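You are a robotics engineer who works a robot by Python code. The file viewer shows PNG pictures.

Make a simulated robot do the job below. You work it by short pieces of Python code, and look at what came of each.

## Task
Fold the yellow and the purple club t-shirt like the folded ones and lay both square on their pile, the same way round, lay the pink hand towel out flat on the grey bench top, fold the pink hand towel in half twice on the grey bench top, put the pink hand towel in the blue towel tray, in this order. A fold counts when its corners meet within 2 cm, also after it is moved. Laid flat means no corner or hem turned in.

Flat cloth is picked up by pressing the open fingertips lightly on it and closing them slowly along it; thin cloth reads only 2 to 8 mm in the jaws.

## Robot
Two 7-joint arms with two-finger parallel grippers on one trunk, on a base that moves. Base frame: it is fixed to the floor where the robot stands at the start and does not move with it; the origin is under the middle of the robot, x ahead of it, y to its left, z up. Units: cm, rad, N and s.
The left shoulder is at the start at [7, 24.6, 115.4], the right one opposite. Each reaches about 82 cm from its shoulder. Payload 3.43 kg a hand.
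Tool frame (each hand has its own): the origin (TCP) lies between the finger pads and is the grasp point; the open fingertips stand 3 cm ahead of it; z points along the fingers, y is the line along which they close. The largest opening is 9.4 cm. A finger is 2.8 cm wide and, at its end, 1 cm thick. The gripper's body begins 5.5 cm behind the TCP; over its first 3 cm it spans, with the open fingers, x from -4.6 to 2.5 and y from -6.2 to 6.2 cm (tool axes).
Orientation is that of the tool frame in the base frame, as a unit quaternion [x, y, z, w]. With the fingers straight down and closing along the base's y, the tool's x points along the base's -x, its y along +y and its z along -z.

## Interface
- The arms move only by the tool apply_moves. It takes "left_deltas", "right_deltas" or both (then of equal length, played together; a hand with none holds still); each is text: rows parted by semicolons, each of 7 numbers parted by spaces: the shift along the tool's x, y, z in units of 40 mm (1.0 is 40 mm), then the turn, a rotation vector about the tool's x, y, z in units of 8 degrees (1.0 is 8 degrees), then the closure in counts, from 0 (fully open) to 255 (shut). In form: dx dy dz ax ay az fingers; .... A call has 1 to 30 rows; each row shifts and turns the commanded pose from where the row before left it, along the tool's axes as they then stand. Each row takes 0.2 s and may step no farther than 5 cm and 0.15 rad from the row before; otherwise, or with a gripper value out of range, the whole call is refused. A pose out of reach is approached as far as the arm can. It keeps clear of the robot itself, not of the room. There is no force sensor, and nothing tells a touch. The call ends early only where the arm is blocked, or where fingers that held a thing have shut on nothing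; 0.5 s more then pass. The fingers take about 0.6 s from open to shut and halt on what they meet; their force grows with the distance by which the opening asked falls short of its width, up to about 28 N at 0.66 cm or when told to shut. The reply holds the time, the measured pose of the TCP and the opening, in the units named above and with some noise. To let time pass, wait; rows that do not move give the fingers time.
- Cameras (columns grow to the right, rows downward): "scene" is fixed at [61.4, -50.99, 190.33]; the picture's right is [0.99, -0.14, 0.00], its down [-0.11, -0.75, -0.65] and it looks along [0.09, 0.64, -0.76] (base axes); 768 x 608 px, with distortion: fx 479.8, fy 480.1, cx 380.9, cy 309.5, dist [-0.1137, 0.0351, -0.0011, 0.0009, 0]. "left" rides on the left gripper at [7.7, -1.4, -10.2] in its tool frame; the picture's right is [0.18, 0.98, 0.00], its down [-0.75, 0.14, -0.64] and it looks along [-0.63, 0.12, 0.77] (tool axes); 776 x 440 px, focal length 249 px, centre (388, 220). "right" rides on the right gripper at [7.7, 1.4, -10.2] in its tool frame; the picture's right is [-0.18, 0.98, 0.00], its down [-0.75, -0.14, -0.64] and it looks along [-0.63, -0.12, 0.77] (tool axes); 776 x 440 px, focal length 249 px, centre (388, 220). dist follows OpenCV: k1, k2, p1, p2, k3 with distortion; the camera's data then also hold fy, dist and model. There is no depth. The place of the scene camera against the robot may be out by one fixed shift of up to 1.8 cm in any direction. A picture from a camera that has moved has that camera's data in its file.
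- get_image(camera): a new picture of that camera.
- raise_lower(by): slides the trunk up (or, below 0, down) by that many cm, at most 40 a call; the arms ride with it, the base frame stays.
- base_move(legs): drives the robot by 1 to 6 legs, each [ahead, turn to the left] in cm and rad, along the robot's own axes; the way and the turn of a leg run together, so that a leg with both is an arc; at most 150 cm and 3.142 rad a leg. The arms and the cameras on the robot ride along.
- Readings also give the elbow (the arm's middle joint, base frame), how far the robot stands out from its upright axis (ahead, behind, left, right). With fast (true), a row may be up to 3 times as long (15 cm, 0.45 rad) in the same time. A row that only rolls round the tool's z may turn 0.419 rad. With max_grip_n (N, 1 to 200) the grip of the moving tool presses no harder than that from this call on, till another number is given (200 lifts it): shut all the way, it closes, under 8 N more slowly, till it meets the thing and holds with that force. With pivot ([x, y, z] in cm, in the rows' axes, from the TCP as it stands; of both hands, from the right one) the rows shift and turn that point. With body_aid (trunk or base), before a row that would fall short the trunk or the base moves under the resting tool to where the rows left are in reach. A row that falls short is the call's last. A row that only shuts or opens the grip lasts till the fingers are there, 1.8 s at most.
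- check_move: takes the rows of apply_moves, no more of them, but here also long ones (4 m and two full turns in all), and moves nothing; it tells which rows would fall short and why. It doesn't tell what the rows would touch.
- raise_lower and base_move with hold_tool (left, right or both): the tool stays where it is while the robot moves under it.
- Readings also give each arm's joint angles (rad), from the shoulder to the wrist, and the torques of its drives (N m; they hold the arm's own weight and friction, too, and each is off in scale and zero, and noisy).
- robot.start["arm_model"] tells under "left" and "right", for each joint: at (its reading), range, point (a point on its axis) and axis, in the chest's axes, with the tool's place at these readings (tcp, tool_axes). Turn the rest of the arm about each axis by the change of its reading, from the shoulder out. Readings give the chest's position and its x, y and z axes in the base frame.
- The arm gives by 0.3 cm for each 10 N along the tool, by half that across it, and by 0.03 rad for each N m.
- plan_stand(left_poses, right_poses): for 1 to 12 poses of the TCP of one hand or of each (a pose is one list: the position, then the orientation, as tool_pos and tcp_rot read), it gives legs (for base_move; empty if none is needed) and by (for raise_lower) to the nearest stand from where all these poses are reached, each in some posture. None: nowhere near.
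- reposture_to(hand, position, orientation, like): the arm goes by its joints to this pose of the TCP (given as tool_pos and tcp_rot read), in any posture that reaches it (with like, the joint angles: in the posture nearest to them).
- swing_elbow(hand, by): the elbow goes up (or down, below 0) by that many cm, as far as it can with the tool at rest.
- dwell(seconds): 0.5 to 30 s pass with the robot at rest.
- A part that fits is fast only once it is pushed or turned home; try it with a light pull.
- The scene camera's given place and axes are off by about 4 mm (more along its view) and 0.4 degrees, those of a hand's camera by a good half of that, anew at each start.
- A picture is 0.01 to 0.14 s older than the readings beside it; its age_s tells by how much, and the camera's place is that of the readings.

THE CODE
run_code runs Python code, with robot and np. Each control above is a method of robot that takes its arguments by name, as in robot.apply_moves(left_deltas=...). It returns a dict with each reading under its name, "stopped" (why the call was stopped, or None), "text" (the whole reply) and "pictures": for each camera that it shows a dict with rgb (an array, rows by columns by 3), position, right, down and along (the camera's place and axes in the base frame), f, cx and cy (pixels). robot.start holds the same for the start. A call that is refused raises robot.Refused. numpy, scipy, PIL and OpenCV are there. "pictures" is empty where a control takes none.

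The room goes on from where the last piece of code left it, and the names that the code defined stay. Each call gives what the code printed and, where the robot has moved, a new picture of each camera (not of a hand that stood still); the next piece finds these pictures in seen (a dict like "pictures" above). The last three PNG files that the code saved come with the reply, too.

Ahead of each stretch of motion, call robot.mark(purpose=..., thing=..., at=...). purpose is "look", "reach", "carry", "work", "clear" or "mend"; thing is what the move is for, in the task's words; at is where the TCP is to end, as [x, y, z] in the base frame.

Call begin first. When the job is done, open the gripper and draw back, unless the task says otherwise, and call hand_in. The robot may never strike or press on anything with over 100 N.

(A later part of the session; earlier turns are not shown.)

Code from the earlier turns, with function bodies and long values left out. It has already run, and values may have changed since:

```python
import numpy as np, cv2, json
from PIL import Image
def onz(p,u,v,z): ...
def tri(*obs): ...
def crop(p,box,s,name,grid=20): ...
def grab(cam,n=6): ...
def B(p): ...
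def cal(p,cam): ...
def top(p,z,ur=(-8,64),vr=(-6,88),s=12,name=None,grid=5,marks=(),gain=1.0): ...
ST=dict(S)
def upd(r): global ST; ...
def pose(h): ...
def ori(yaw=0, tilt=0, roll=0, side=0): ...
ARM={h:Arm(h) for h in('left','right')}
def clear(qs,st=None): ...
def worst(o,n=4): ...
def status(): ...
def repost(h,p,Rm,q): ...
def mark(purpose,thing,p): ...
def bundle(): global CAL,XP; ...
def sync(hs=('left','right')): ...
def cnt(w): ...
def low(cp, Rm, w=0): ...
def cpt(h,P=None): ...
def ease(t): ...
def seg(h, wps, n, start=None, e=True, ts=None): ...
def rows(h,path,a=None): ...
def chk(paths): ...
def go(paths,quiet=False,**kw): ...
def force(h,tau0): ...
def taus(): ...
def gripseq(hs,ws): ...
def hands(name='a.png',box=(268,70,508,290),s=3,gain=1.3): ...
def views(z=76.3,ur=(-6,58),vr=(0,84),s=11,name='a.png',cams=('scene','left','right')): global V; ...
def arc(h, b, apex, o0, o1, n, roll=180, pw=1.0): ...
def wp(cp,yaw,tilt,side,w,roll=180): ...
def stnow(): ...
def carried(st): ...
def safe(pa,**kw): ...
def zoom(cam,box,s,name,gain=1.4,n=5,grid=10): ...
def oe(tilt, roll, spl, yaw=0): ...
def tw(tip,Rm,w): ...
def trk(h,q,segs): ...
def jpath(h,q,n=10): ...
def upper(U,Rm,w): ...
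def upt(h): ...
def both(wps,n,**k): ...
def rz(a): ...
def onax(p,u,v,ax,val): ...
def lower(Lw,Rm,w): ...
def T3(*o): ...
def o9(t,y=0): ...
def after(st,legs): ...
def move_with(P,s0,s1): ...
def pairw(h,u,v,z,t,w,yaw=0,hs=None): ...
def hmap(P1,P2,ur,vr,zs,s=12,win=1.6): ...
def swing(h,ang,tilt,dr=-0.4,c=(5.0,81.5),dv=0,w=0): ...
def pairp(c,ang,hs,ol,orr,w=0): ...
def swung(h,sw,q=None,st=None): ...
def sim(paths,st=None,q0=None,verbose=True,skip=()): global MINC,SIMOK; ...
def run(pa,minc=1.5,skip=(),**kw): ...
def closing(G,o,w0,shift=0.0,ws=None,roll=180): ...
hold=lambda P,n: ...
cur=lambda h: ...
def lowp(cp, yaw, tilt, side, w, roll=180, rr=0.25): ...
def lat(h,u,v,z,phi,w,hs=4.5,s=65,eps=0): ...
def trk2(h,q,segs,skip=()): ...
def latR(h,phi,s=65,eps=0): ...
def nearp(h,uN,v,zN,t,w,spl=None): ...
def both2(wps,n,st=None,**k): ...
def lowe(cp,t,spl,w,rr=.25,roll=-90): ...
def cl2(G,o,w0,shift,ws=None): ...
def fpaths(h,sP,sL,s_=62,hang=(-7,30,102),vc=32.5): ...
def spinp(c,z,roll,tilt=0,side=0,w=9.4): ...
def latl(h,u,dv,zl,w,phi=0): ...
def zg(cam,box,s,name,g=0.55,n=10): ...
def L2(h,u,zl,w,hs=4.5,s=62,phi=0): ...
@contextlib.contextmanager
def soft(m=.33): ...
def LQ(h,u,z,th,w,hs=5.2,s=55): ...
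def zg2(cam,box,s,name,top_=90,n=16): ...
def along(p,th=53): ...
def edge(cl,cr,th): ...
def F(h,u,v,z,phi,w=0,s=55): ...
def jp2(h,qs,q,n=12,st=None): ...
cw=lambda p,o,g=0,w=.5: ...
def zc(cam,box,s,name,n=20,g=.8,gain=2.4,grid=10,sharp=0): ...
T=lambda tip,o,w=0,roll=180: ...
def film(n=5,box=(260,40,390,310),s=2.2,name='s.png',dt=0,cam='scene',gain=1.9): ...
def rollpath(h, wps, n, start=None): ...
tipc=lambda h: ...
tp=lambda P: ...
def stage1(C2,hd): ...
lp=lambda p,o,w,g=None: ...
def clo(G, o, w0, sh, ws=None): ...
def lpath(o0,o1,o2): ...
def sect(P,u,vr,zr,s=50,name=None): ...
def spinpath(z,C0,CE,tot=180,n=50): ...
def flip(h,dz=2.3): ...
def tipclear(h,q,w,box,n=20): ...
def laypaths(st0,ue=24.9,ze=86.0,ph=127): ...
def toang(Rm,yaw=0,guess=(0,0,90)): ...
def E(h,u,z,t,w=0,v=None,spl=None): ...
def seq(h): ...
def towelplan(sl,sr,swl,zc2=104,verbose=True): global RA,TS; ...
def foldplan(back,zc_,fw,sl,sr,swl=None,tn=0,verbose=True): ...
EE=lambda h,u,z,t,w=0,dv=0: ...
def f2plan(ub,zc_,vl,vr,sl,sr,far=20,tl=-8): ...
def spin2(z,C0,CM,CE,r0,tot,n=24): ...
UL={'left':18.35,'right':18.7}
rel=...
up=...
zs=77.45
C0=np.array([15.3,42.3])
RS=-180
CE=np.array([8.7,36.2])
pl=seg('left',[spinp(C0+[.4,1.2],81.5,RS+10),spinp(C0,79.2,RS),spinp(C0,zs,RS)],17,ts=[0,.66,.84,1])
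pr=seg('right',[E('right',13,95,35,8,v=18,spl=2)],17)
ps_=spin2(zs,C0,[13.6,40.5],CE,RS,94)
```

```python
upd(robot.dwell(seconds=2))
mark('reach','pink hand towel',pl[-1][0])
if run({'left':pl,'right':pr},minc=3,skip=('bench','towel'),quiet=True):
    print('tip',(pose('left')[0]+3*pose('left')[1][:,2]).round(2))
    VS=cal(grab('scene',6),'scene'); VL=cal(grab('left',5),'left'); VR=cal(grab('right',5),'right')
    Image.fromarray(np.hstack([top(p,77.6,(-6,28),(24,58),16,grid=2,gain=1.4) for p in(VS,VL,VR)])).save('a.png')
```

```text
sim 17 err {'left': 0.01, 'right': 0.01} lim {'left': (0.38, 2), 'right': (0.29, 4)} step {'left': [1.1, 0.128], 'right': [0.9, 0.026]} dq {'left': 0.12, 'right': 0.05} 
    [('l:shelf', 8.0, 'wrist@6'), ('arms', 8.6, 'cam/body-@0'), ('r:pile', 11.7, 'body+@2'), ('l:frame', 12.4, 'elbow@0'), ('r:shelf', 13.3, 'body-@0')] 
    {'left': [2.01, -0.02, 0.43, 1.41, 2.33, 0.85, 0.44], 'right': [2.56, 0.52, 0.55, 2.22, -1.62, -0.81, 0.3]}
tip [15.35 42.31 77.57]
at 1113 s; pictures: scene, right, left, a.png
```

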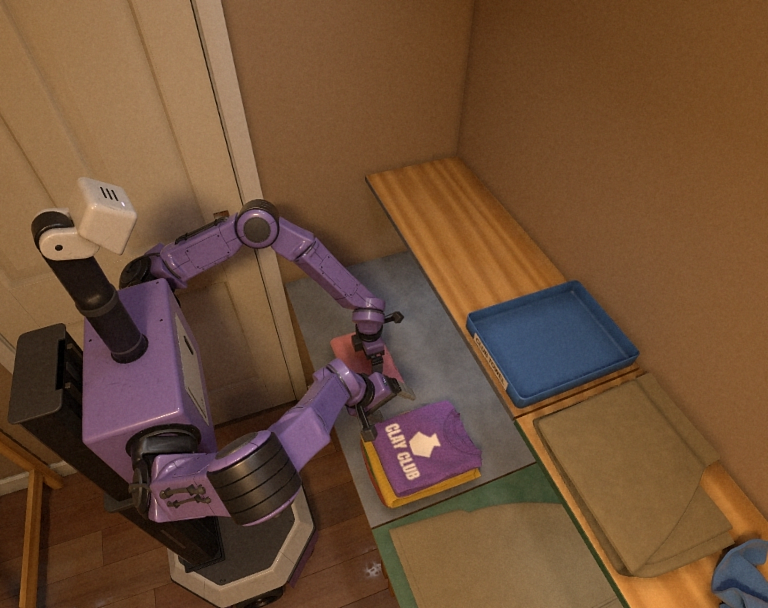

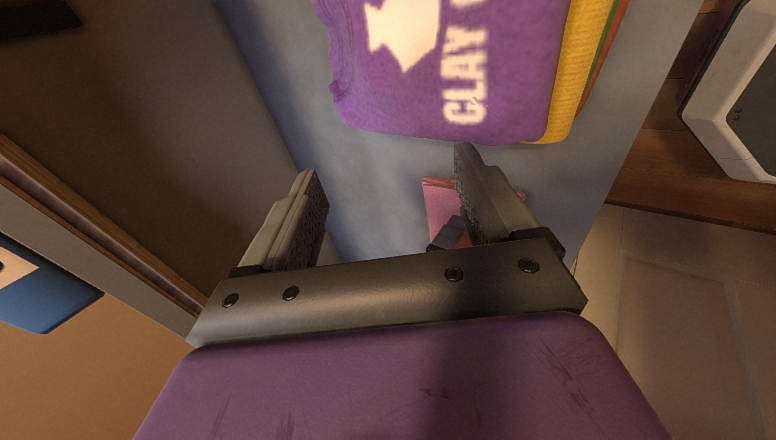

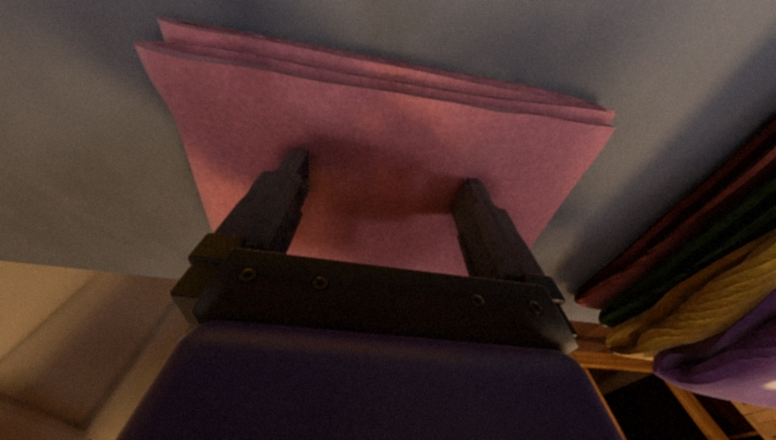

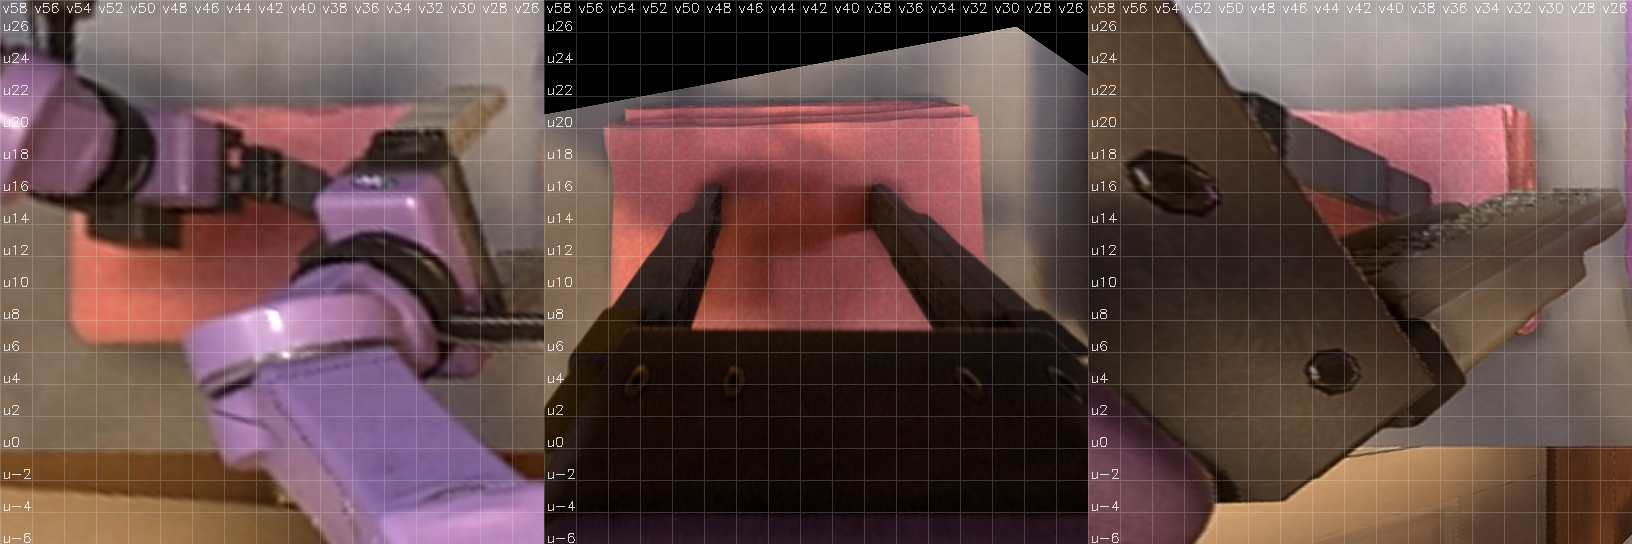

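```python
mark('carry','pink hand towel',ps_[-1][0])
run({'left':ps_},minc=3,skip=('bench','towel'))
VS=cal(grab('scene',6),'scene'); VL=cal(grab('left',5),'left'); VR=cal(grab('right',5),'right')
Image.fromarray(np.hstack([top(p,77.6,(-8,26),(22,54),16,grid=2,gain=1.4) for p in(VS,VL,VR)])).save('a.png')
```

```text
sim 24 err {'left': 0} lim {'left': (0.38, 2)} step {'left': [0.6, 0.082]} dq {'left': 0.06} 
    [('l:pile', 5.9, 'cam@23'), ('arms', 9.3, 'cam/f+@23'), ('l:shelf', 10.5, 'wrist@0'), ('r:pile', 13.5, 'body+@0'), ('l:handle', 13.6, 'sh@0')] 
    {'left': [2.0, 0.0, 0.64, 1.59, 1.98, 0.86, -0.8]}
err {'left': ([0.05, 0.05, 0.13], 0.007)}
t 1118.4 stopped None chest [-38.8  32.6 113. ] 0.7
  left tip [ 8.76 36.25 77.58] z [ 0.  0. -1.] grip 9.25 q [ 2.01  0.    0.64  1.6   1.97  0.86 -0.78] sw 2.68 elb [ -5.  56. 123.]
  right tip [12.96 18.01 95.  ] z [ 0.58  0.04 -0.82] grip 7.97 q [ 2.57  0.51  0.54  2.23 -1.63 -0.8   0.31] sw 2.54 elb [-15.  -4. 134.]
   [('l:pile', 6.0, 'cam'), ('arms', 9.1, 'wrist/box'), ('l:bench', 9.4, 'body+'), ('r:pile', 13.5, 'body+'), ('l:handle', 13.6, 'sh')]
at 1118 s; pictures: scene, left, a.png
```

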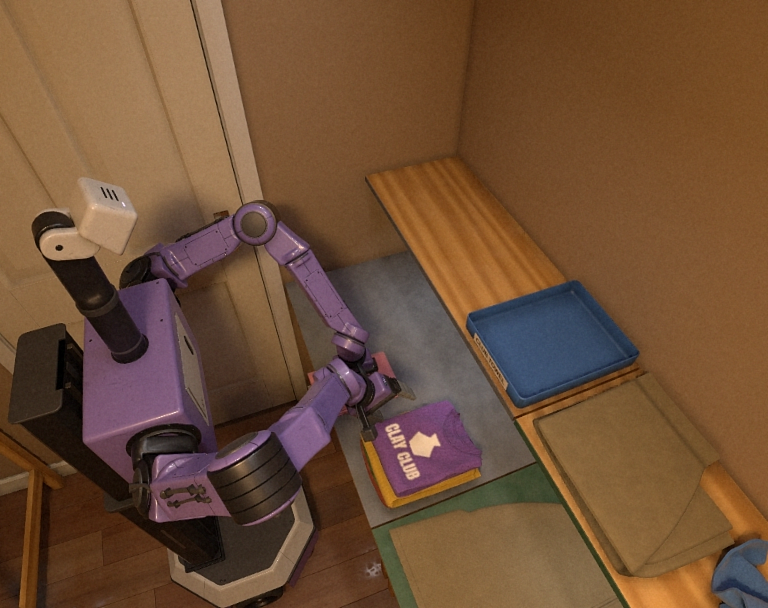

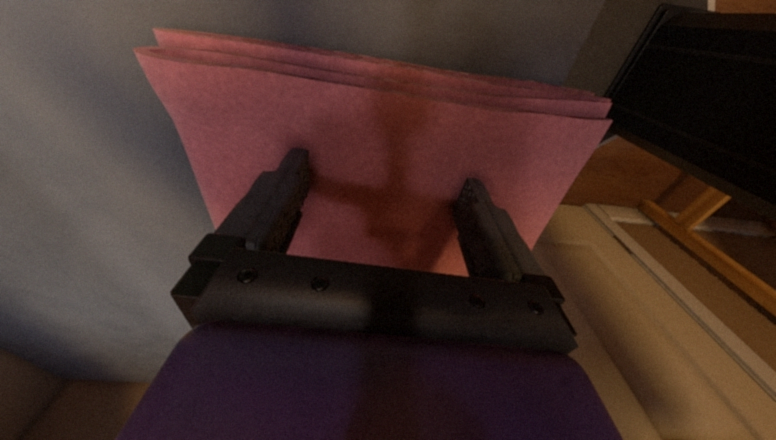

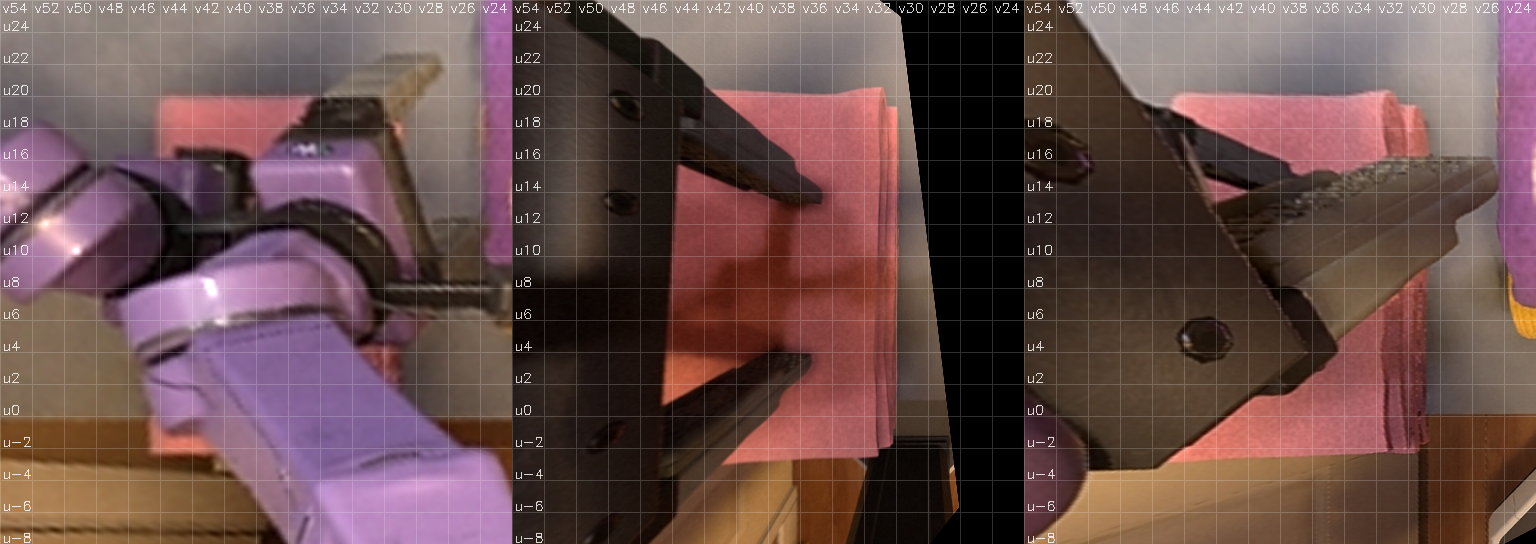

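```python
CE2=CE+[-.7,0]
ul=[spinp(CE+[-.35,0],zs,RS+94),spinp(CE2,zs,RS+94),spinp(CE2,zs+.1,RS+94)]
ul+=seg('left',[spinp(CE2,81,RS+94),E('left',6,91,5,8,v=56,spl=12)],13,start=ul[-1])
mark('clear','pink hand towel',ul[-1][0])
vg=37.3; RG=oe(68,-90,4)
if run({'left':ul},minc=3,skip=('bench','towel'),quiet=True):
    mark('reach','pink hand towel',[-4,vg,79.5])
    upd(robot.base_move(legs=[[-20,0]])); upd(robot.dwell(seconds=0.5)); sync()
    pa=seg('right',[upper([-1.0,vg-.5,84],RG,7.5)],14)
    if run({'right':pa},minc=2.5,skip=('towel',)):
        VS=cal(grab('scene',6),'scene'); top(VS,77.4,(-8,26),(22,54),24,'a.png',grid=2,gain=1.4)
        PR=zc('right',(280,40,520,280),4,'b.png',n=6,gain=1.5)
```

```text
sim 16 err {'left': 0} lim {'left': (0.37, 1)} step {'left': [2.9, 0.028]} dq {'left': 0.06} 
    [('l:pile', 5.9, 'cam@0'), ('arms', 6.9, 'cam/body+@7'), ('l:frame', 8.4, 'elbow@15'), ('l:wall', 9.6, 'elbow@15'), ('r:pile', 13.5, 'body+@0')] 
    {'left': [2.59, 0.35, 0.37, 2.09, 1.86, 1.0, -0.9]}
sim 14 err {'right': 0} lim {'right': (0.22, 2)} step {'right': [2.3, 0.054]} dq {'right': 0.13} 
    [('l:wall', 10.0, 'elbow@0'), ('arms', 10.8, 'cam/wrist@10'), ('r:bench', 11.7, 'body+@13'), ('r:pile', 16.4, 'body-@8'), ('l:handle', 16.6, 'box@0')] 
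    {'right': [1.75, -0.18, 0.65, 1.66, -2.27, -1.52, 1.39]}
err {'right': ([-0.0, 0.04, 0.02], 0.004)}
t 1128.3 stopped None chest [-59.   32.4 112.9] 0.8
  left tip [-14.23  55.81  91.03] z [ 0.08  0.2  -0.98] grip 7.98 q [ 2.6   0.34  0.37  2.09  1.87  1.   -0.91] sw 2.72 elb [-36.  66. 135.]
  right tip [-2.41 36.84 80.54] z [ 0.92  0.07 -0.37] grip 7.67 q [ 1.75 -0.18  0.65  1.66 -2.27 -1.52  1.39] sw 2.61 elb [-24.  15. 116.]
   [('l:wall', 10.0, 'elbow'), ('arms', 11.5, 'cam/wrist'), ('r:bench', 11.8, 'body+'), ('l:handle', 16.6, 'box'), ('r:chest', 16.9, 'elbow')]
at 1128 s; pictures: scene, right, left, a.png, b.png
```

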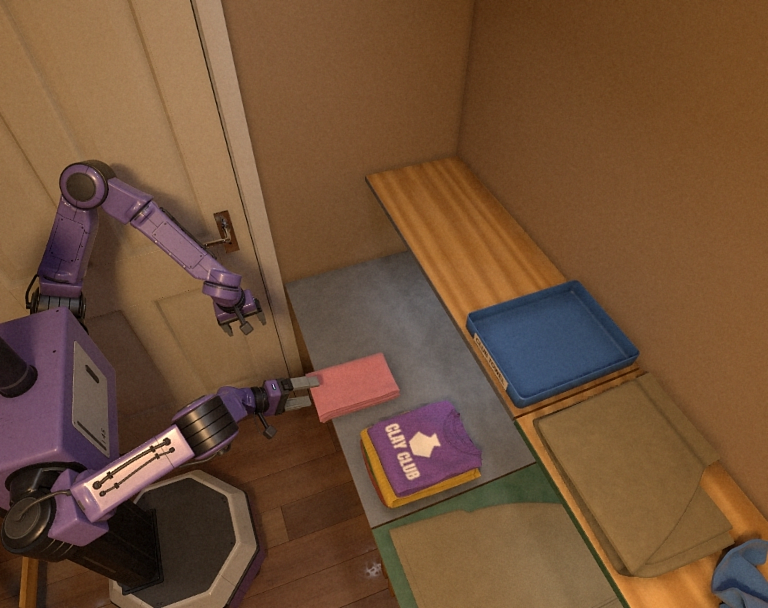

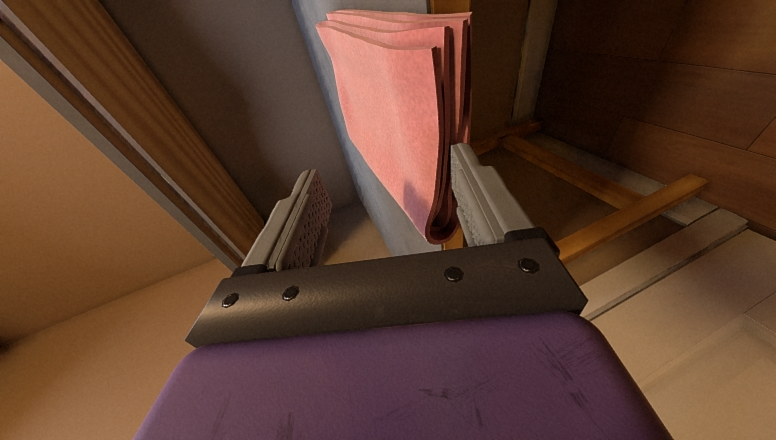

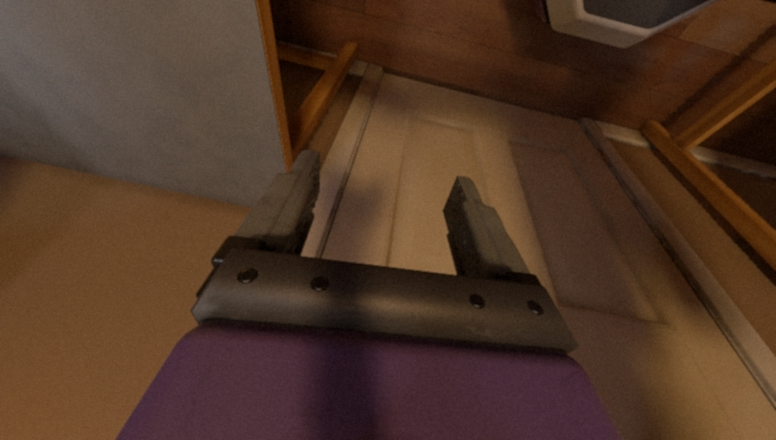

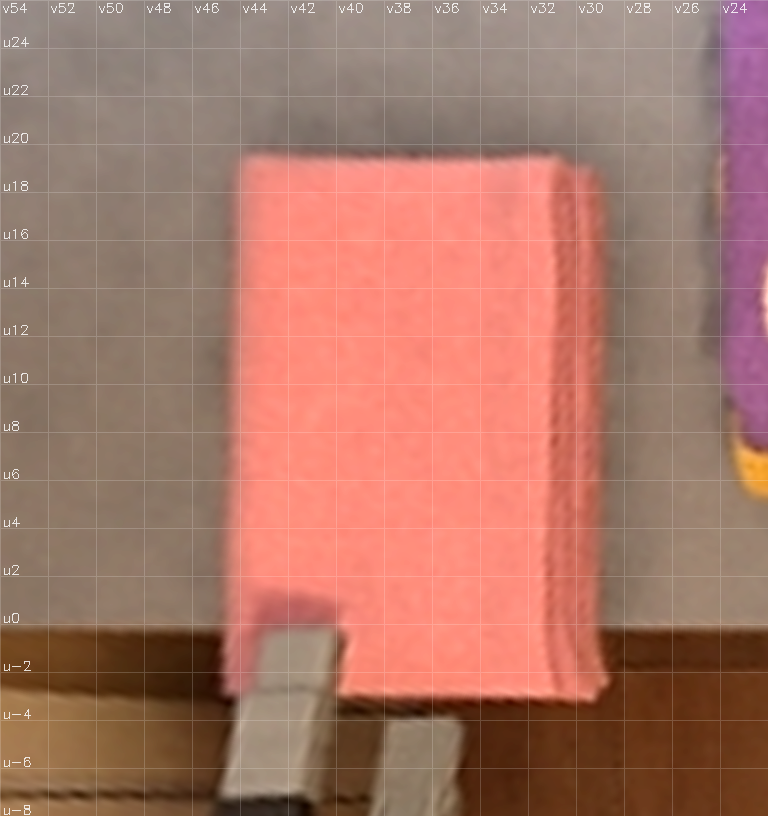

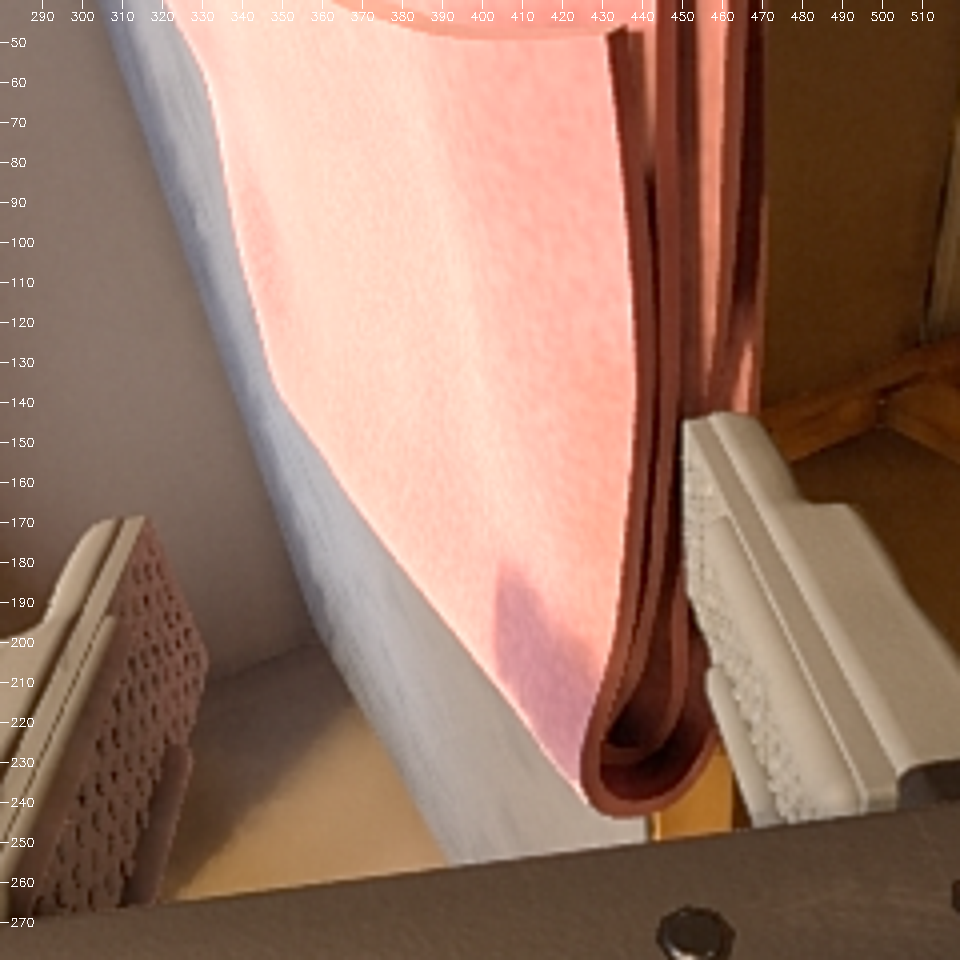

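```python
PR=zc('right',(300,0,500,80),6,'a.png',n=10,gain=1.3)
VS=zc('scene',(305,345,410,430),10,'b.png',n=20,gain=1.3,sharp=1.0,grid=5)
```

```text
at 1128 s; pictures: a.png, b.png
```

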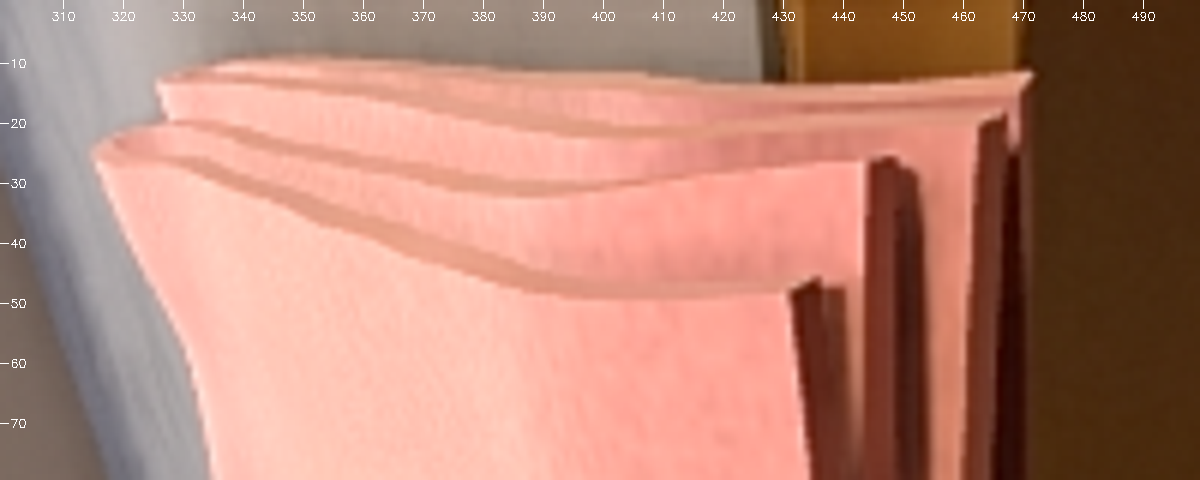

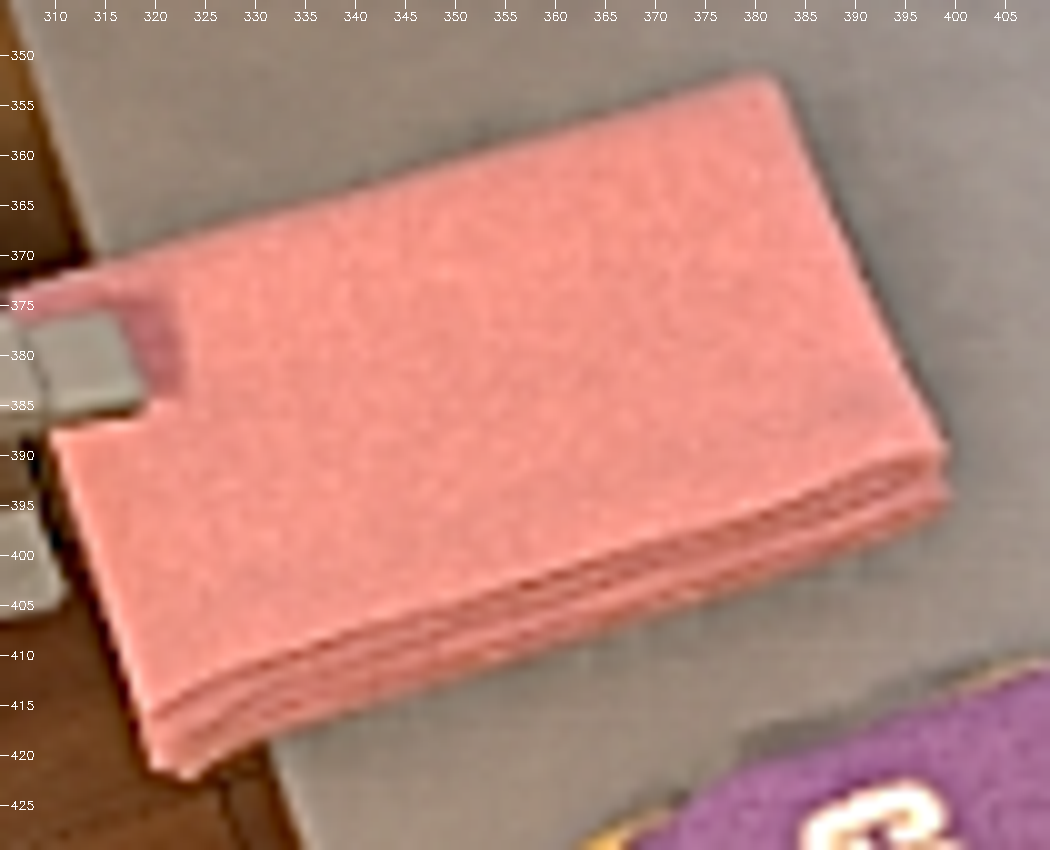

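```python
for nm,a,b in(('top',(433.5,47),(319,416)),('2nd',(446,26.5),(319.7,419)),('3rd',(464,19.5),(320,421.5)),('bot',(470.5,12.5),(323,422)),('looptop',(316,25),(399,389.5)),('loopbot',(326.5,13),(399.2,394))):
    X,e=tri((PR,*a),(VS,*b)); print(nm,B(X).round(2),e)
```

```text
top [-2.92 30.91 77.05] [0.11, 0.11]
2nd [-2.98 30.31 76.44] [0.14, 0.14]
3rd [-3.05 30.18 75.52] [0.05, 0.05]
bot [-2.33 30.14 74.68] [0.09, 0.09]
looptop [19.27 30.38 78.15] [0.01, 0.01]
loopbot [19.12 29.74 76.76] [0.09, 0.09]
at 1128 s; pictures: none, as the robot has not moved
```

```python
vg=37.15
pa=seg('right',[upper([-.9,vg,80.3],RG,7.5),upper([0.3,vg,78.9],RG,6.8),upper([0.4,vg,78.0],RG,3.6),upper([0.35,vg,77.7],RG,1.9)],16,ts=[0,.25,.42,.72,1],e=False)
pa+=[(pa[-1][0]+np.array([-.05*i,0,.02*i]),pa[-1][1],0) for i in(1,2,3)]
mark('reach','pink hand towel',pa[-1][0])
if run({'right':pa},minc=2,skip=('bench','towel'),quiet=True):
    print('grip',ST['right_grip_width'])
    PR=zc('right',(280,0,520,280),3.6,'a.png',n=6,gain=1.5)
```

```text
sim 19 err {'right': 0.01} lim {'right': (0.17, 2)} step {'right': [1.2, 0]} dq {'right': 0.04} 
    [('l:wall', 10.0, 'elbow@0'), ('arms', 12.0, 'cam/fa3@0'), ('r:pile', 15.2, 'cam@15'), ('r:chest', 16.5, 'elbow@6'), ('l:handle', 16.6, 'box@0')] 
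    {'right': [1.64, -0.23, 0.59, 1.48, -2.33, -1.42, 1.37]}
grip 1.11
at 1133 s; pictures: scene, right, a.png
```

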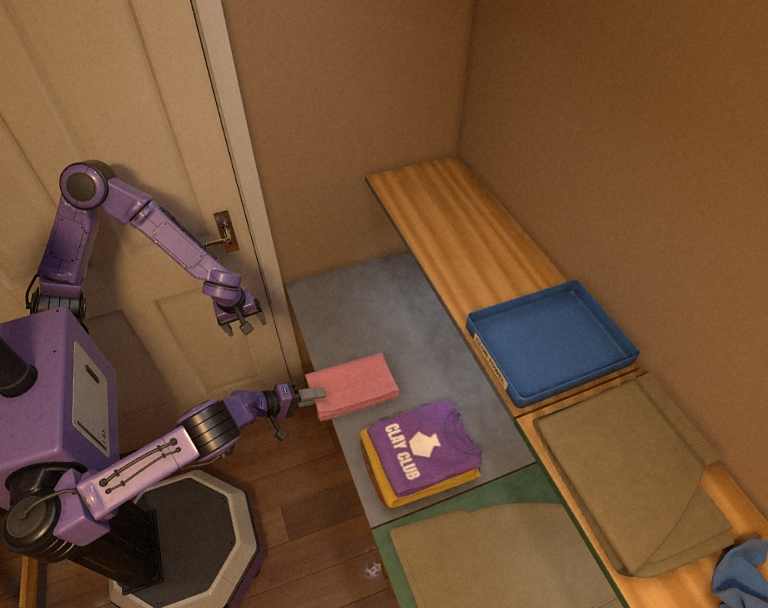

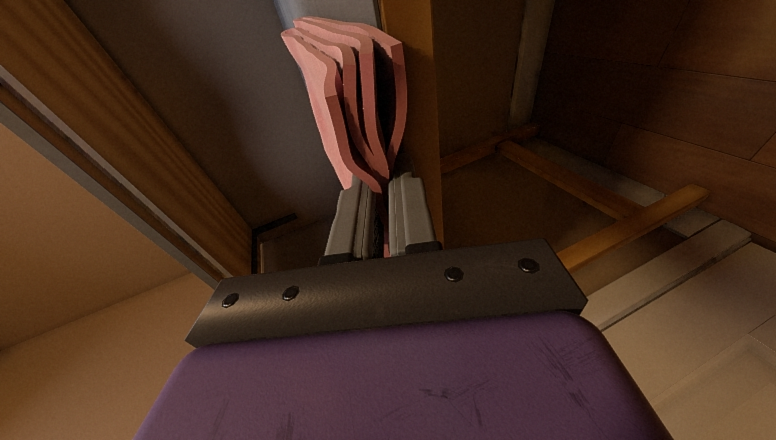

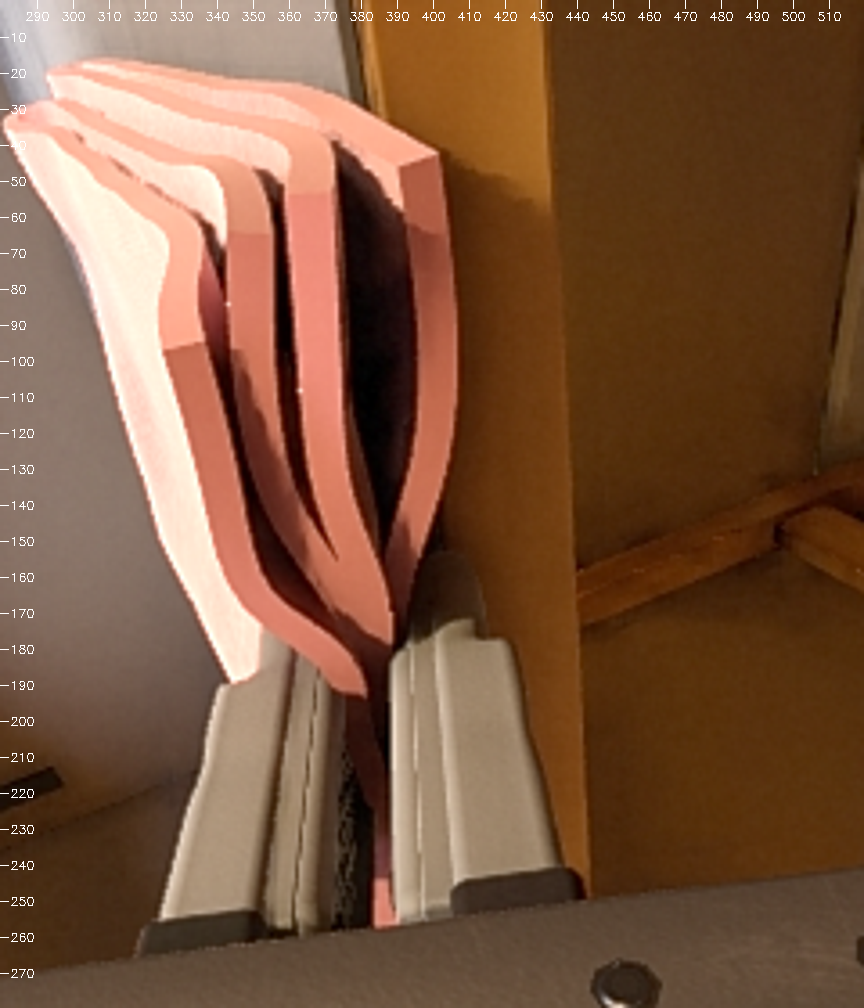

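```python
pb=seg('right',[E('right',1,84,70,v=vg,spl=4),E('right',5,94,72,v=vg-1.5,spl=2),E('right',8,104,74,v=33,spl=0)],20)
mark('carry','pink hand towel',[33,11.7,115])
if run({'right':pb},minc=2.5,skip=('bench','towel')):
    VS=zc('scene',(290,300,440,450),6,'a.png',n=4,gain=1.3,grid=10)
    VL=zc('left',(0,0,776,440),1.2,'b.png',n=3,gain=1.3,grid=50)
```

```text
sim 20 err {'right': 0.01} lim {'right': (0.18, 2)} step {'right': [1.9, 0.009]} dq {'right': 0.04} 
    [('arms', 3.2, 'cam/wrist@11'), ('l:wall', 10.0, 'elbow@0'), ('r:pile', 14.0, 'cam@8'), ('r:chest', 16.4, 'elbow@11'), ('l:handle', 16.6, 'box@0')] 
    {'right': [2.23, 0.04, 0.78, 1.69, -2.1, -1.22, 0.94]}
err {'right': ([0.03, 0.0, -0.08], 0.005)}
t 1136.9 stopped None chest [-59.   32.4 113. ] 0.8
  left tip [-14.22  55.81  91.02] z [ 0.08  0.2  -0.98] grip 7.98 q [ 2.6   0.34  0.37  2.09  1.87  1.   -0.91] sw 2.72 elb [-36.  66. 135.]
  right tip [  8.03  33.01 103.91] z [ 0.96  0.   -0.28] grip 1.09 q [ 2.23  0.04  0.78  1.68 -2.1  -1.21  0.94] sw 2.69 elb [-27.   9. 129.]
   [('arms', 6.9, 'cam/wrist'), ('l:wall', 10.0, 'elbow'), ('l:handle', 16.6, 'box'), ('r:chest', 16.7, 'elbow'), ('r:pile', 20.1, 'body+')]
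at 1138 s; pictures: scene, right, a.png, b.png
```

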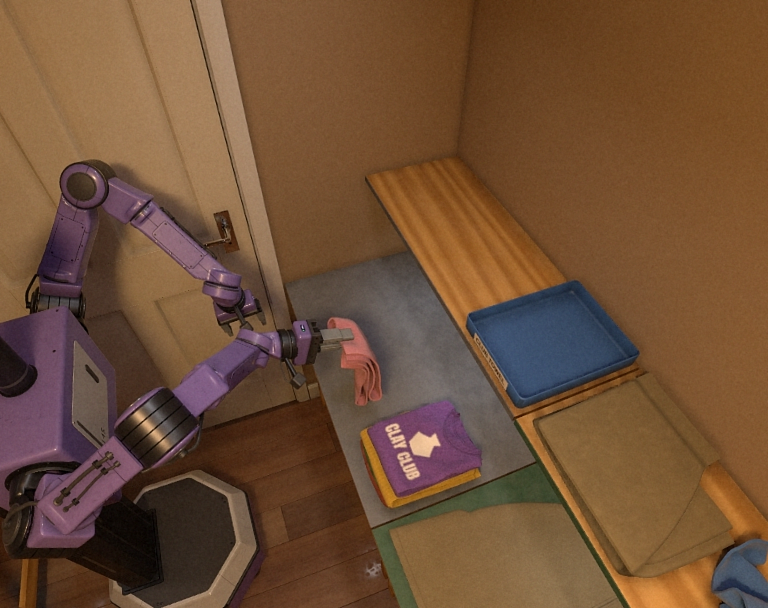

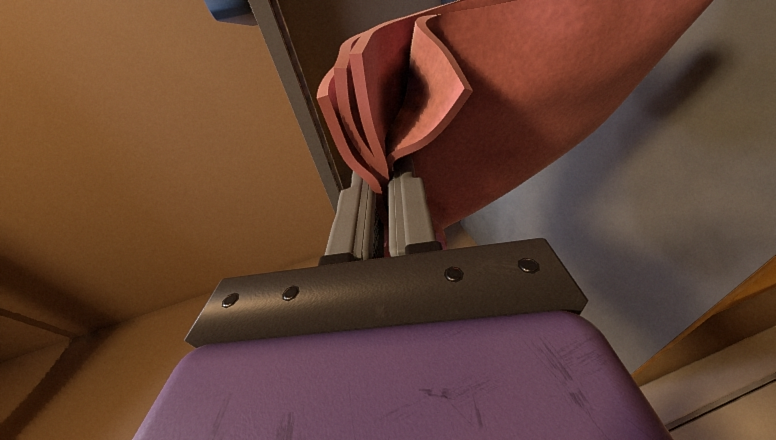

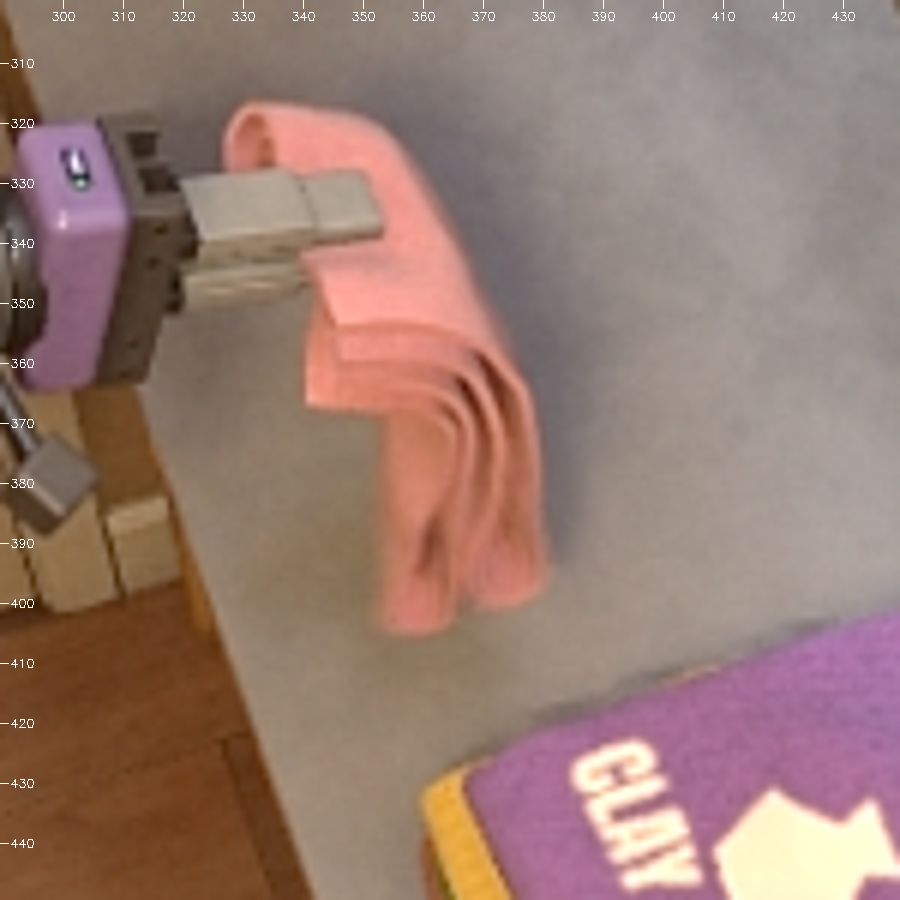

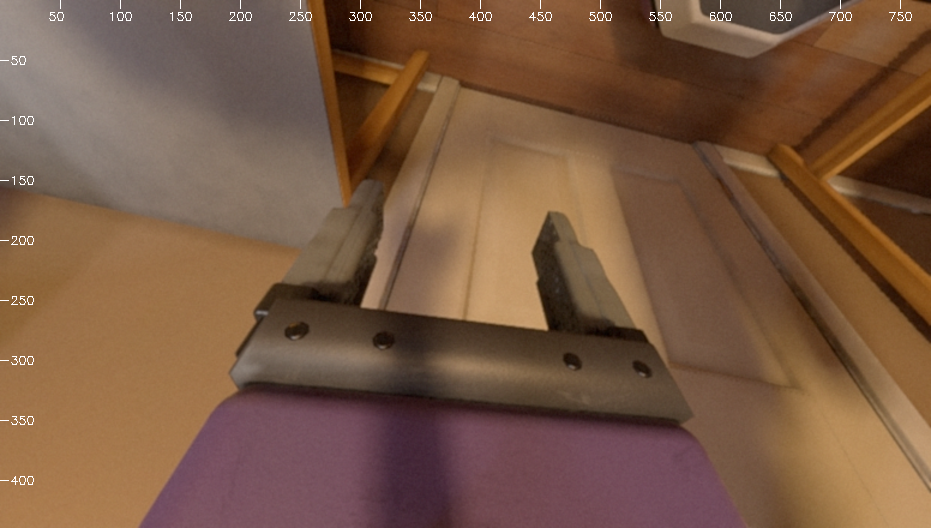

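```python
s0=stnow()
pb=seg('right',[E('right',8.5,114,73,v=28,spl=-2),E('right',9,125,72,v=11.5,spl=-8)],18)
with soft():
    q=sim({'right':pb},skip=('towel',))
    s2=after(s0,[[31,0]])[:3]+(125,); print(np.round(s2,1), worst(clear(q,s2),4), [worst(clear(q,after(s0,[[x,0]])[:3]+(125,)),2) for x in(10,20,26)])
    pc=seg('right',[E('right',51,136,75,v=11.7,spl=-8),E('right',53,130,76,v=11.7,spl=-8),E('right',47,126,78,v=11.7,spl=-8),E('right',36,118,75,v=11.7,spl=-4),E('right',36,113,35,v=11.7,spl=0),E('right',33,118,35,3,v=11.7,spl=0)],40,start=move_with(pb[-1],s0,s2))
    sim({'right':pc},s2,q,skip=('bench','towel','r:tray'))
```

```text
sim 18 err {'right': 0.01} lim {'right': (0.28, 1)} step {'right': [2.2, 0.012]} dq {'right': 0.06} 
    [('arms', 7.5, 'cam/wrist@0'), ('l:wall', 10.0, 'elbow@0'), ('l:handle', 16.6, 'box@0'), ('r:chest', 16.7, 'elbow@0'), ('l:chest', 20.2, 'elbow@0')] 
    {'right': [2.68, 0.57, 0.71, 1.75, -1.76, -0.99, 0.16]}
[-28.   32.8   0.8 125. ] [('l:frame', 7.7, 'elbow'), ('l:shelf', 7.8, 'body-'), ('l:towel', 8.3, 'body-'), ('l:wall', 9.6, 'elbow')] [[('l:wall', 9.9, 'elbow'), ('l:frame', 14.3, 'elbow')], [('l:frame', 8.7, 'elbow'), ('l:wall', 9.8, 'elbow')], [('l:frame', 7.8, 'elbow'), ('l:wall', 9.7, 'elbow')]]
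sim 40 err {'right': 0.01} lim {'right': (0.09, 5)} step {'right': [2.3, 0.093]} dq {'right': 0.18} 
    [('r:shelf', 4.3, 'f+@30'), ('l:frame', 7.7, 'elbow@0'), ('l:shelf', 7.8, 'body-@0'), ('r:back', 8.7, 'f-@13'), ('l:wall', 9.6, 'elbow@0')] 
    {'right': [2.61, 0.63, 0.6, 1.84, -1.11, -0.97, -0.34]}
at 1138 s; pictures: none, as the robot has not moved
```

```python
if run({'right':pb},minc=3,skip=('towel',),quiet=True):
    upd(robot.raise_lower(by=12)); sync()
    VS=cal(grab('scene',2),'scene'); print(ST['right_grip_width'],tipc('right').round(1)); crop(VS,(300,230,560,430),4,'b.png',20)
```

```text
sim 18 err {'right': 0.01} lim {'right': (0.28, 1)} step {'right': [2.2, 0.012]} dq {'right': 0.06} 
    [('arms', 7.5, 'cam/wrist@0'), ('l:wall', 10.0, 'elbow@0'), ('l:handle', 16.6, 'box@0'), ('r:chest', 16.7, 'elbow@0'), ('l:chest', 20.2, 'elbow@0')] 
    {'right': [2.68, 0.57, 0.71, 1.75, -1.76, -0.99, 0.16]}
1.09 [  9.1  11.5 136.8]
at 1145 s; pictures: scene, right, left, b.png
```

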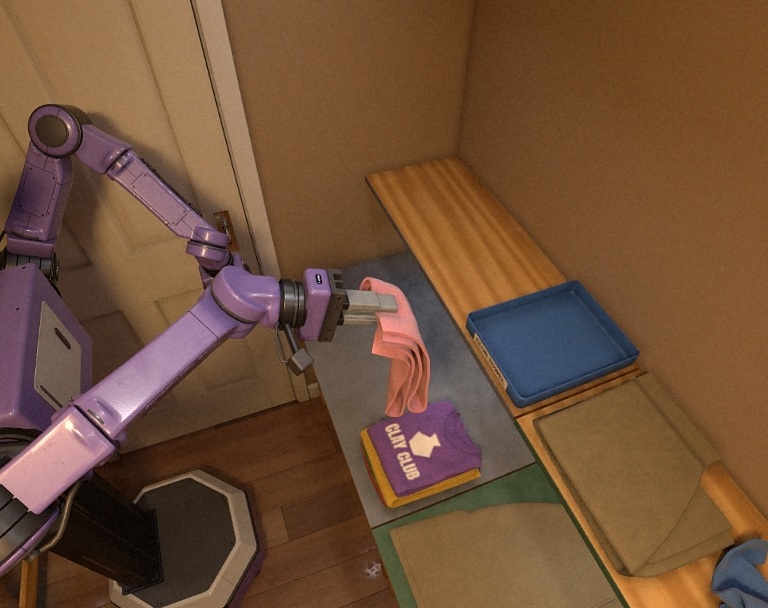

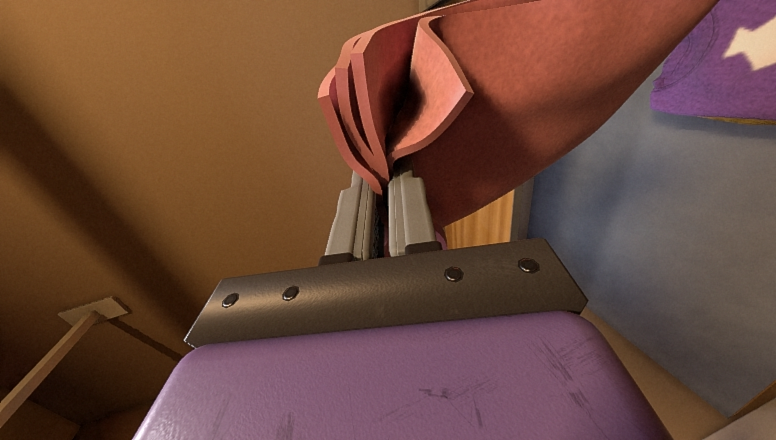

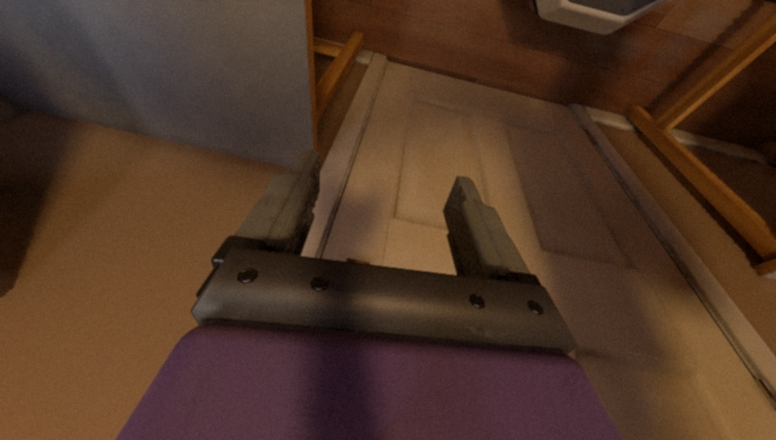

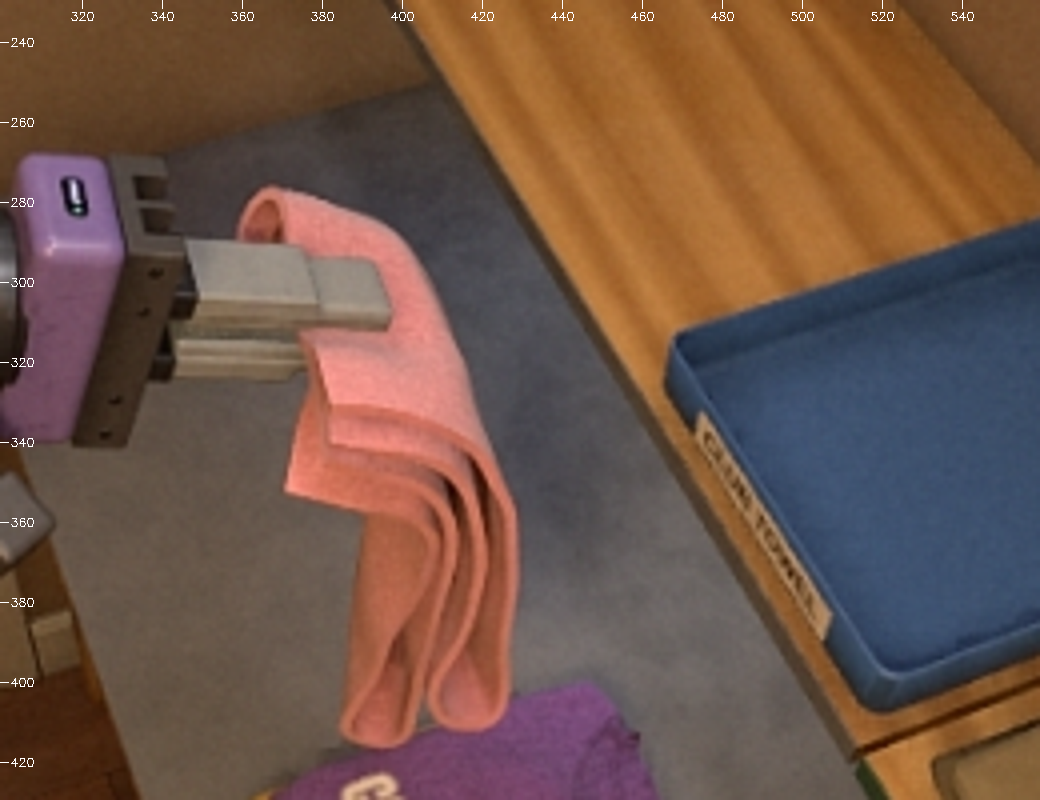

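```python
for v in(4,5,6):
    print(v,[onax(VS,x,y,1,v).round(1).tolist() for x,y in((385,411),(394,416),(403,410),(407,406),(416,412),(427,404),(429,362),(381,331),(371,352))])
VT=zc('scene',(455,270,650,415),5.5,'a.png',n=12,gain=1.7,sharp=.6)
```

```text
4 [[4.9, 4.0, 121.9], [6.4, 4.0, 119.1], [8.0, 4.0, 120.1], [8.7, 4.0, 121.0], [10.4, 4.0, 117.8], [12.3, 4.0, 119.3], [11.6, 4.0, 132.0], [4.3, 4.0, 142.8], [2.9, 4.0, 139.0]]
5 [[5.3, 5.0, 119.9], [6.9, 5.0, 117.0], [8.5, 5.0, 118.0], [9.2, 5.0, 119.0], [11.0, 5.0, 115.6], [12.9, 5.0, 117.2], [12.2, 5.0, 130.3], [4.7, 5.0, 141.4], [3.2, 5.0, 137.5]]
6 [[5.7, 6.0, 117.9], [7.3, 6.0, 114.9], [9.0, 6.0, 116.0], [9.7, 6.0, 116.9], [11.5, 6.0, 113.5], [13.5, 6.0, 115.1], [12.8, 6.0, 128.6], [5.0, 6.0, 140.0], [3.6, 6.0, 136.0]]
at 1145 s; pictures: a.png
```

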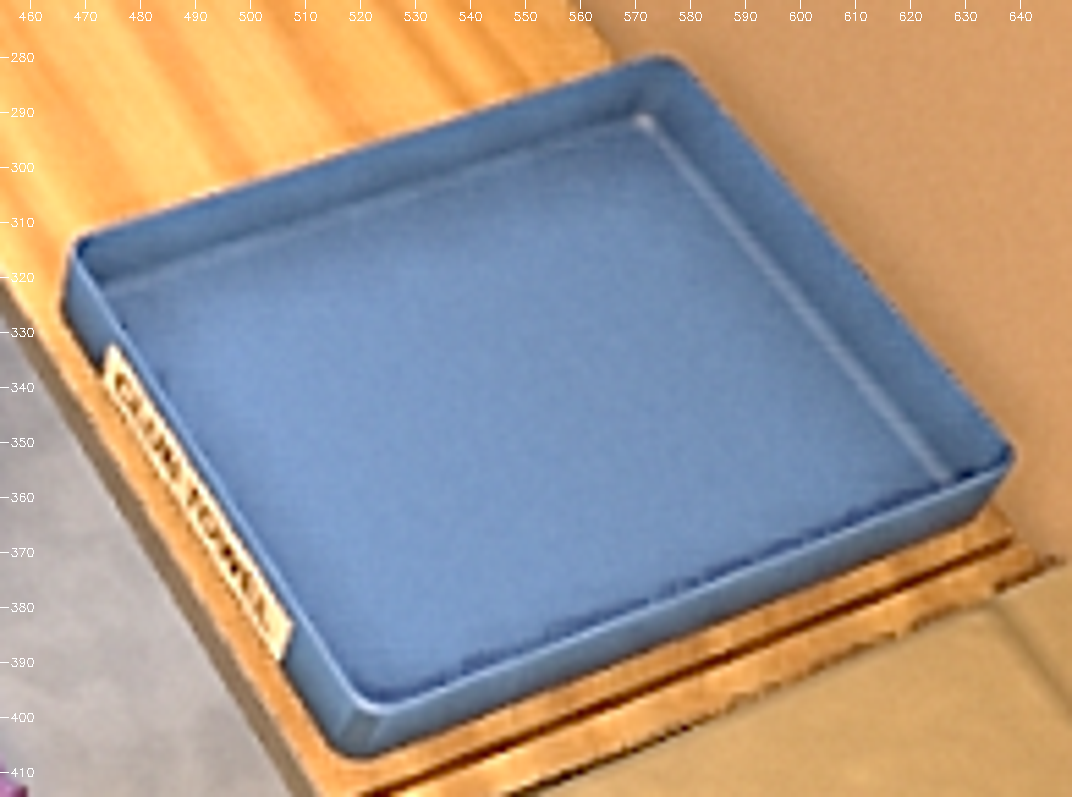

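```python
f=lambda x,y,z:B(onz(VT,x,y,z)).round(1).tolist()
print('rim front',f(471,322,114.5),f(513,391,114.5)); print('rim back',f(582,283,114.5),f(636,347,114.5)); print('rim left',f(480,309,114.5),f(565,282,114.5)); print('rim right',f(530,397,114.5),f(630,358,114.5))
print('floor back',f(572,292,110.3),f(626,356,110.3),'floor left',f(480,321,110.3),f(565,292,110.3))
print('bottom right',f(530,405,109.8),f(628,365,109.8),'bottom front',f(466,327,109.8),f(512,403,109.8))
```

```text
rim front [29.6, 20.0, 114.5] [29.3, 3.0, 114.5]
rim back [57.6, 20.8, 114.5] [57.3, 2.4, 114.5]
rim left [32.9, 22.3, 114.5] [54.2, 22.4, 114.5]
rim right [31.5, 0.8, 114.5] [54.4, 0.7, 114.5]
floor back [57.3, 22.1, 110.3] [57.5, 3.2, 110.3] floor left [33.7, 22.3, 110.3] [55.8, 22.7, 110.3]
bottom right [33.1, 1.2, 109.8] [56.8, 1.4, 109.8] bottom front [30.4, 22.3, 109.8] [30.1, 2.8, 109.8]
at 1145 s; pictures: none, as the robot has not moved
```

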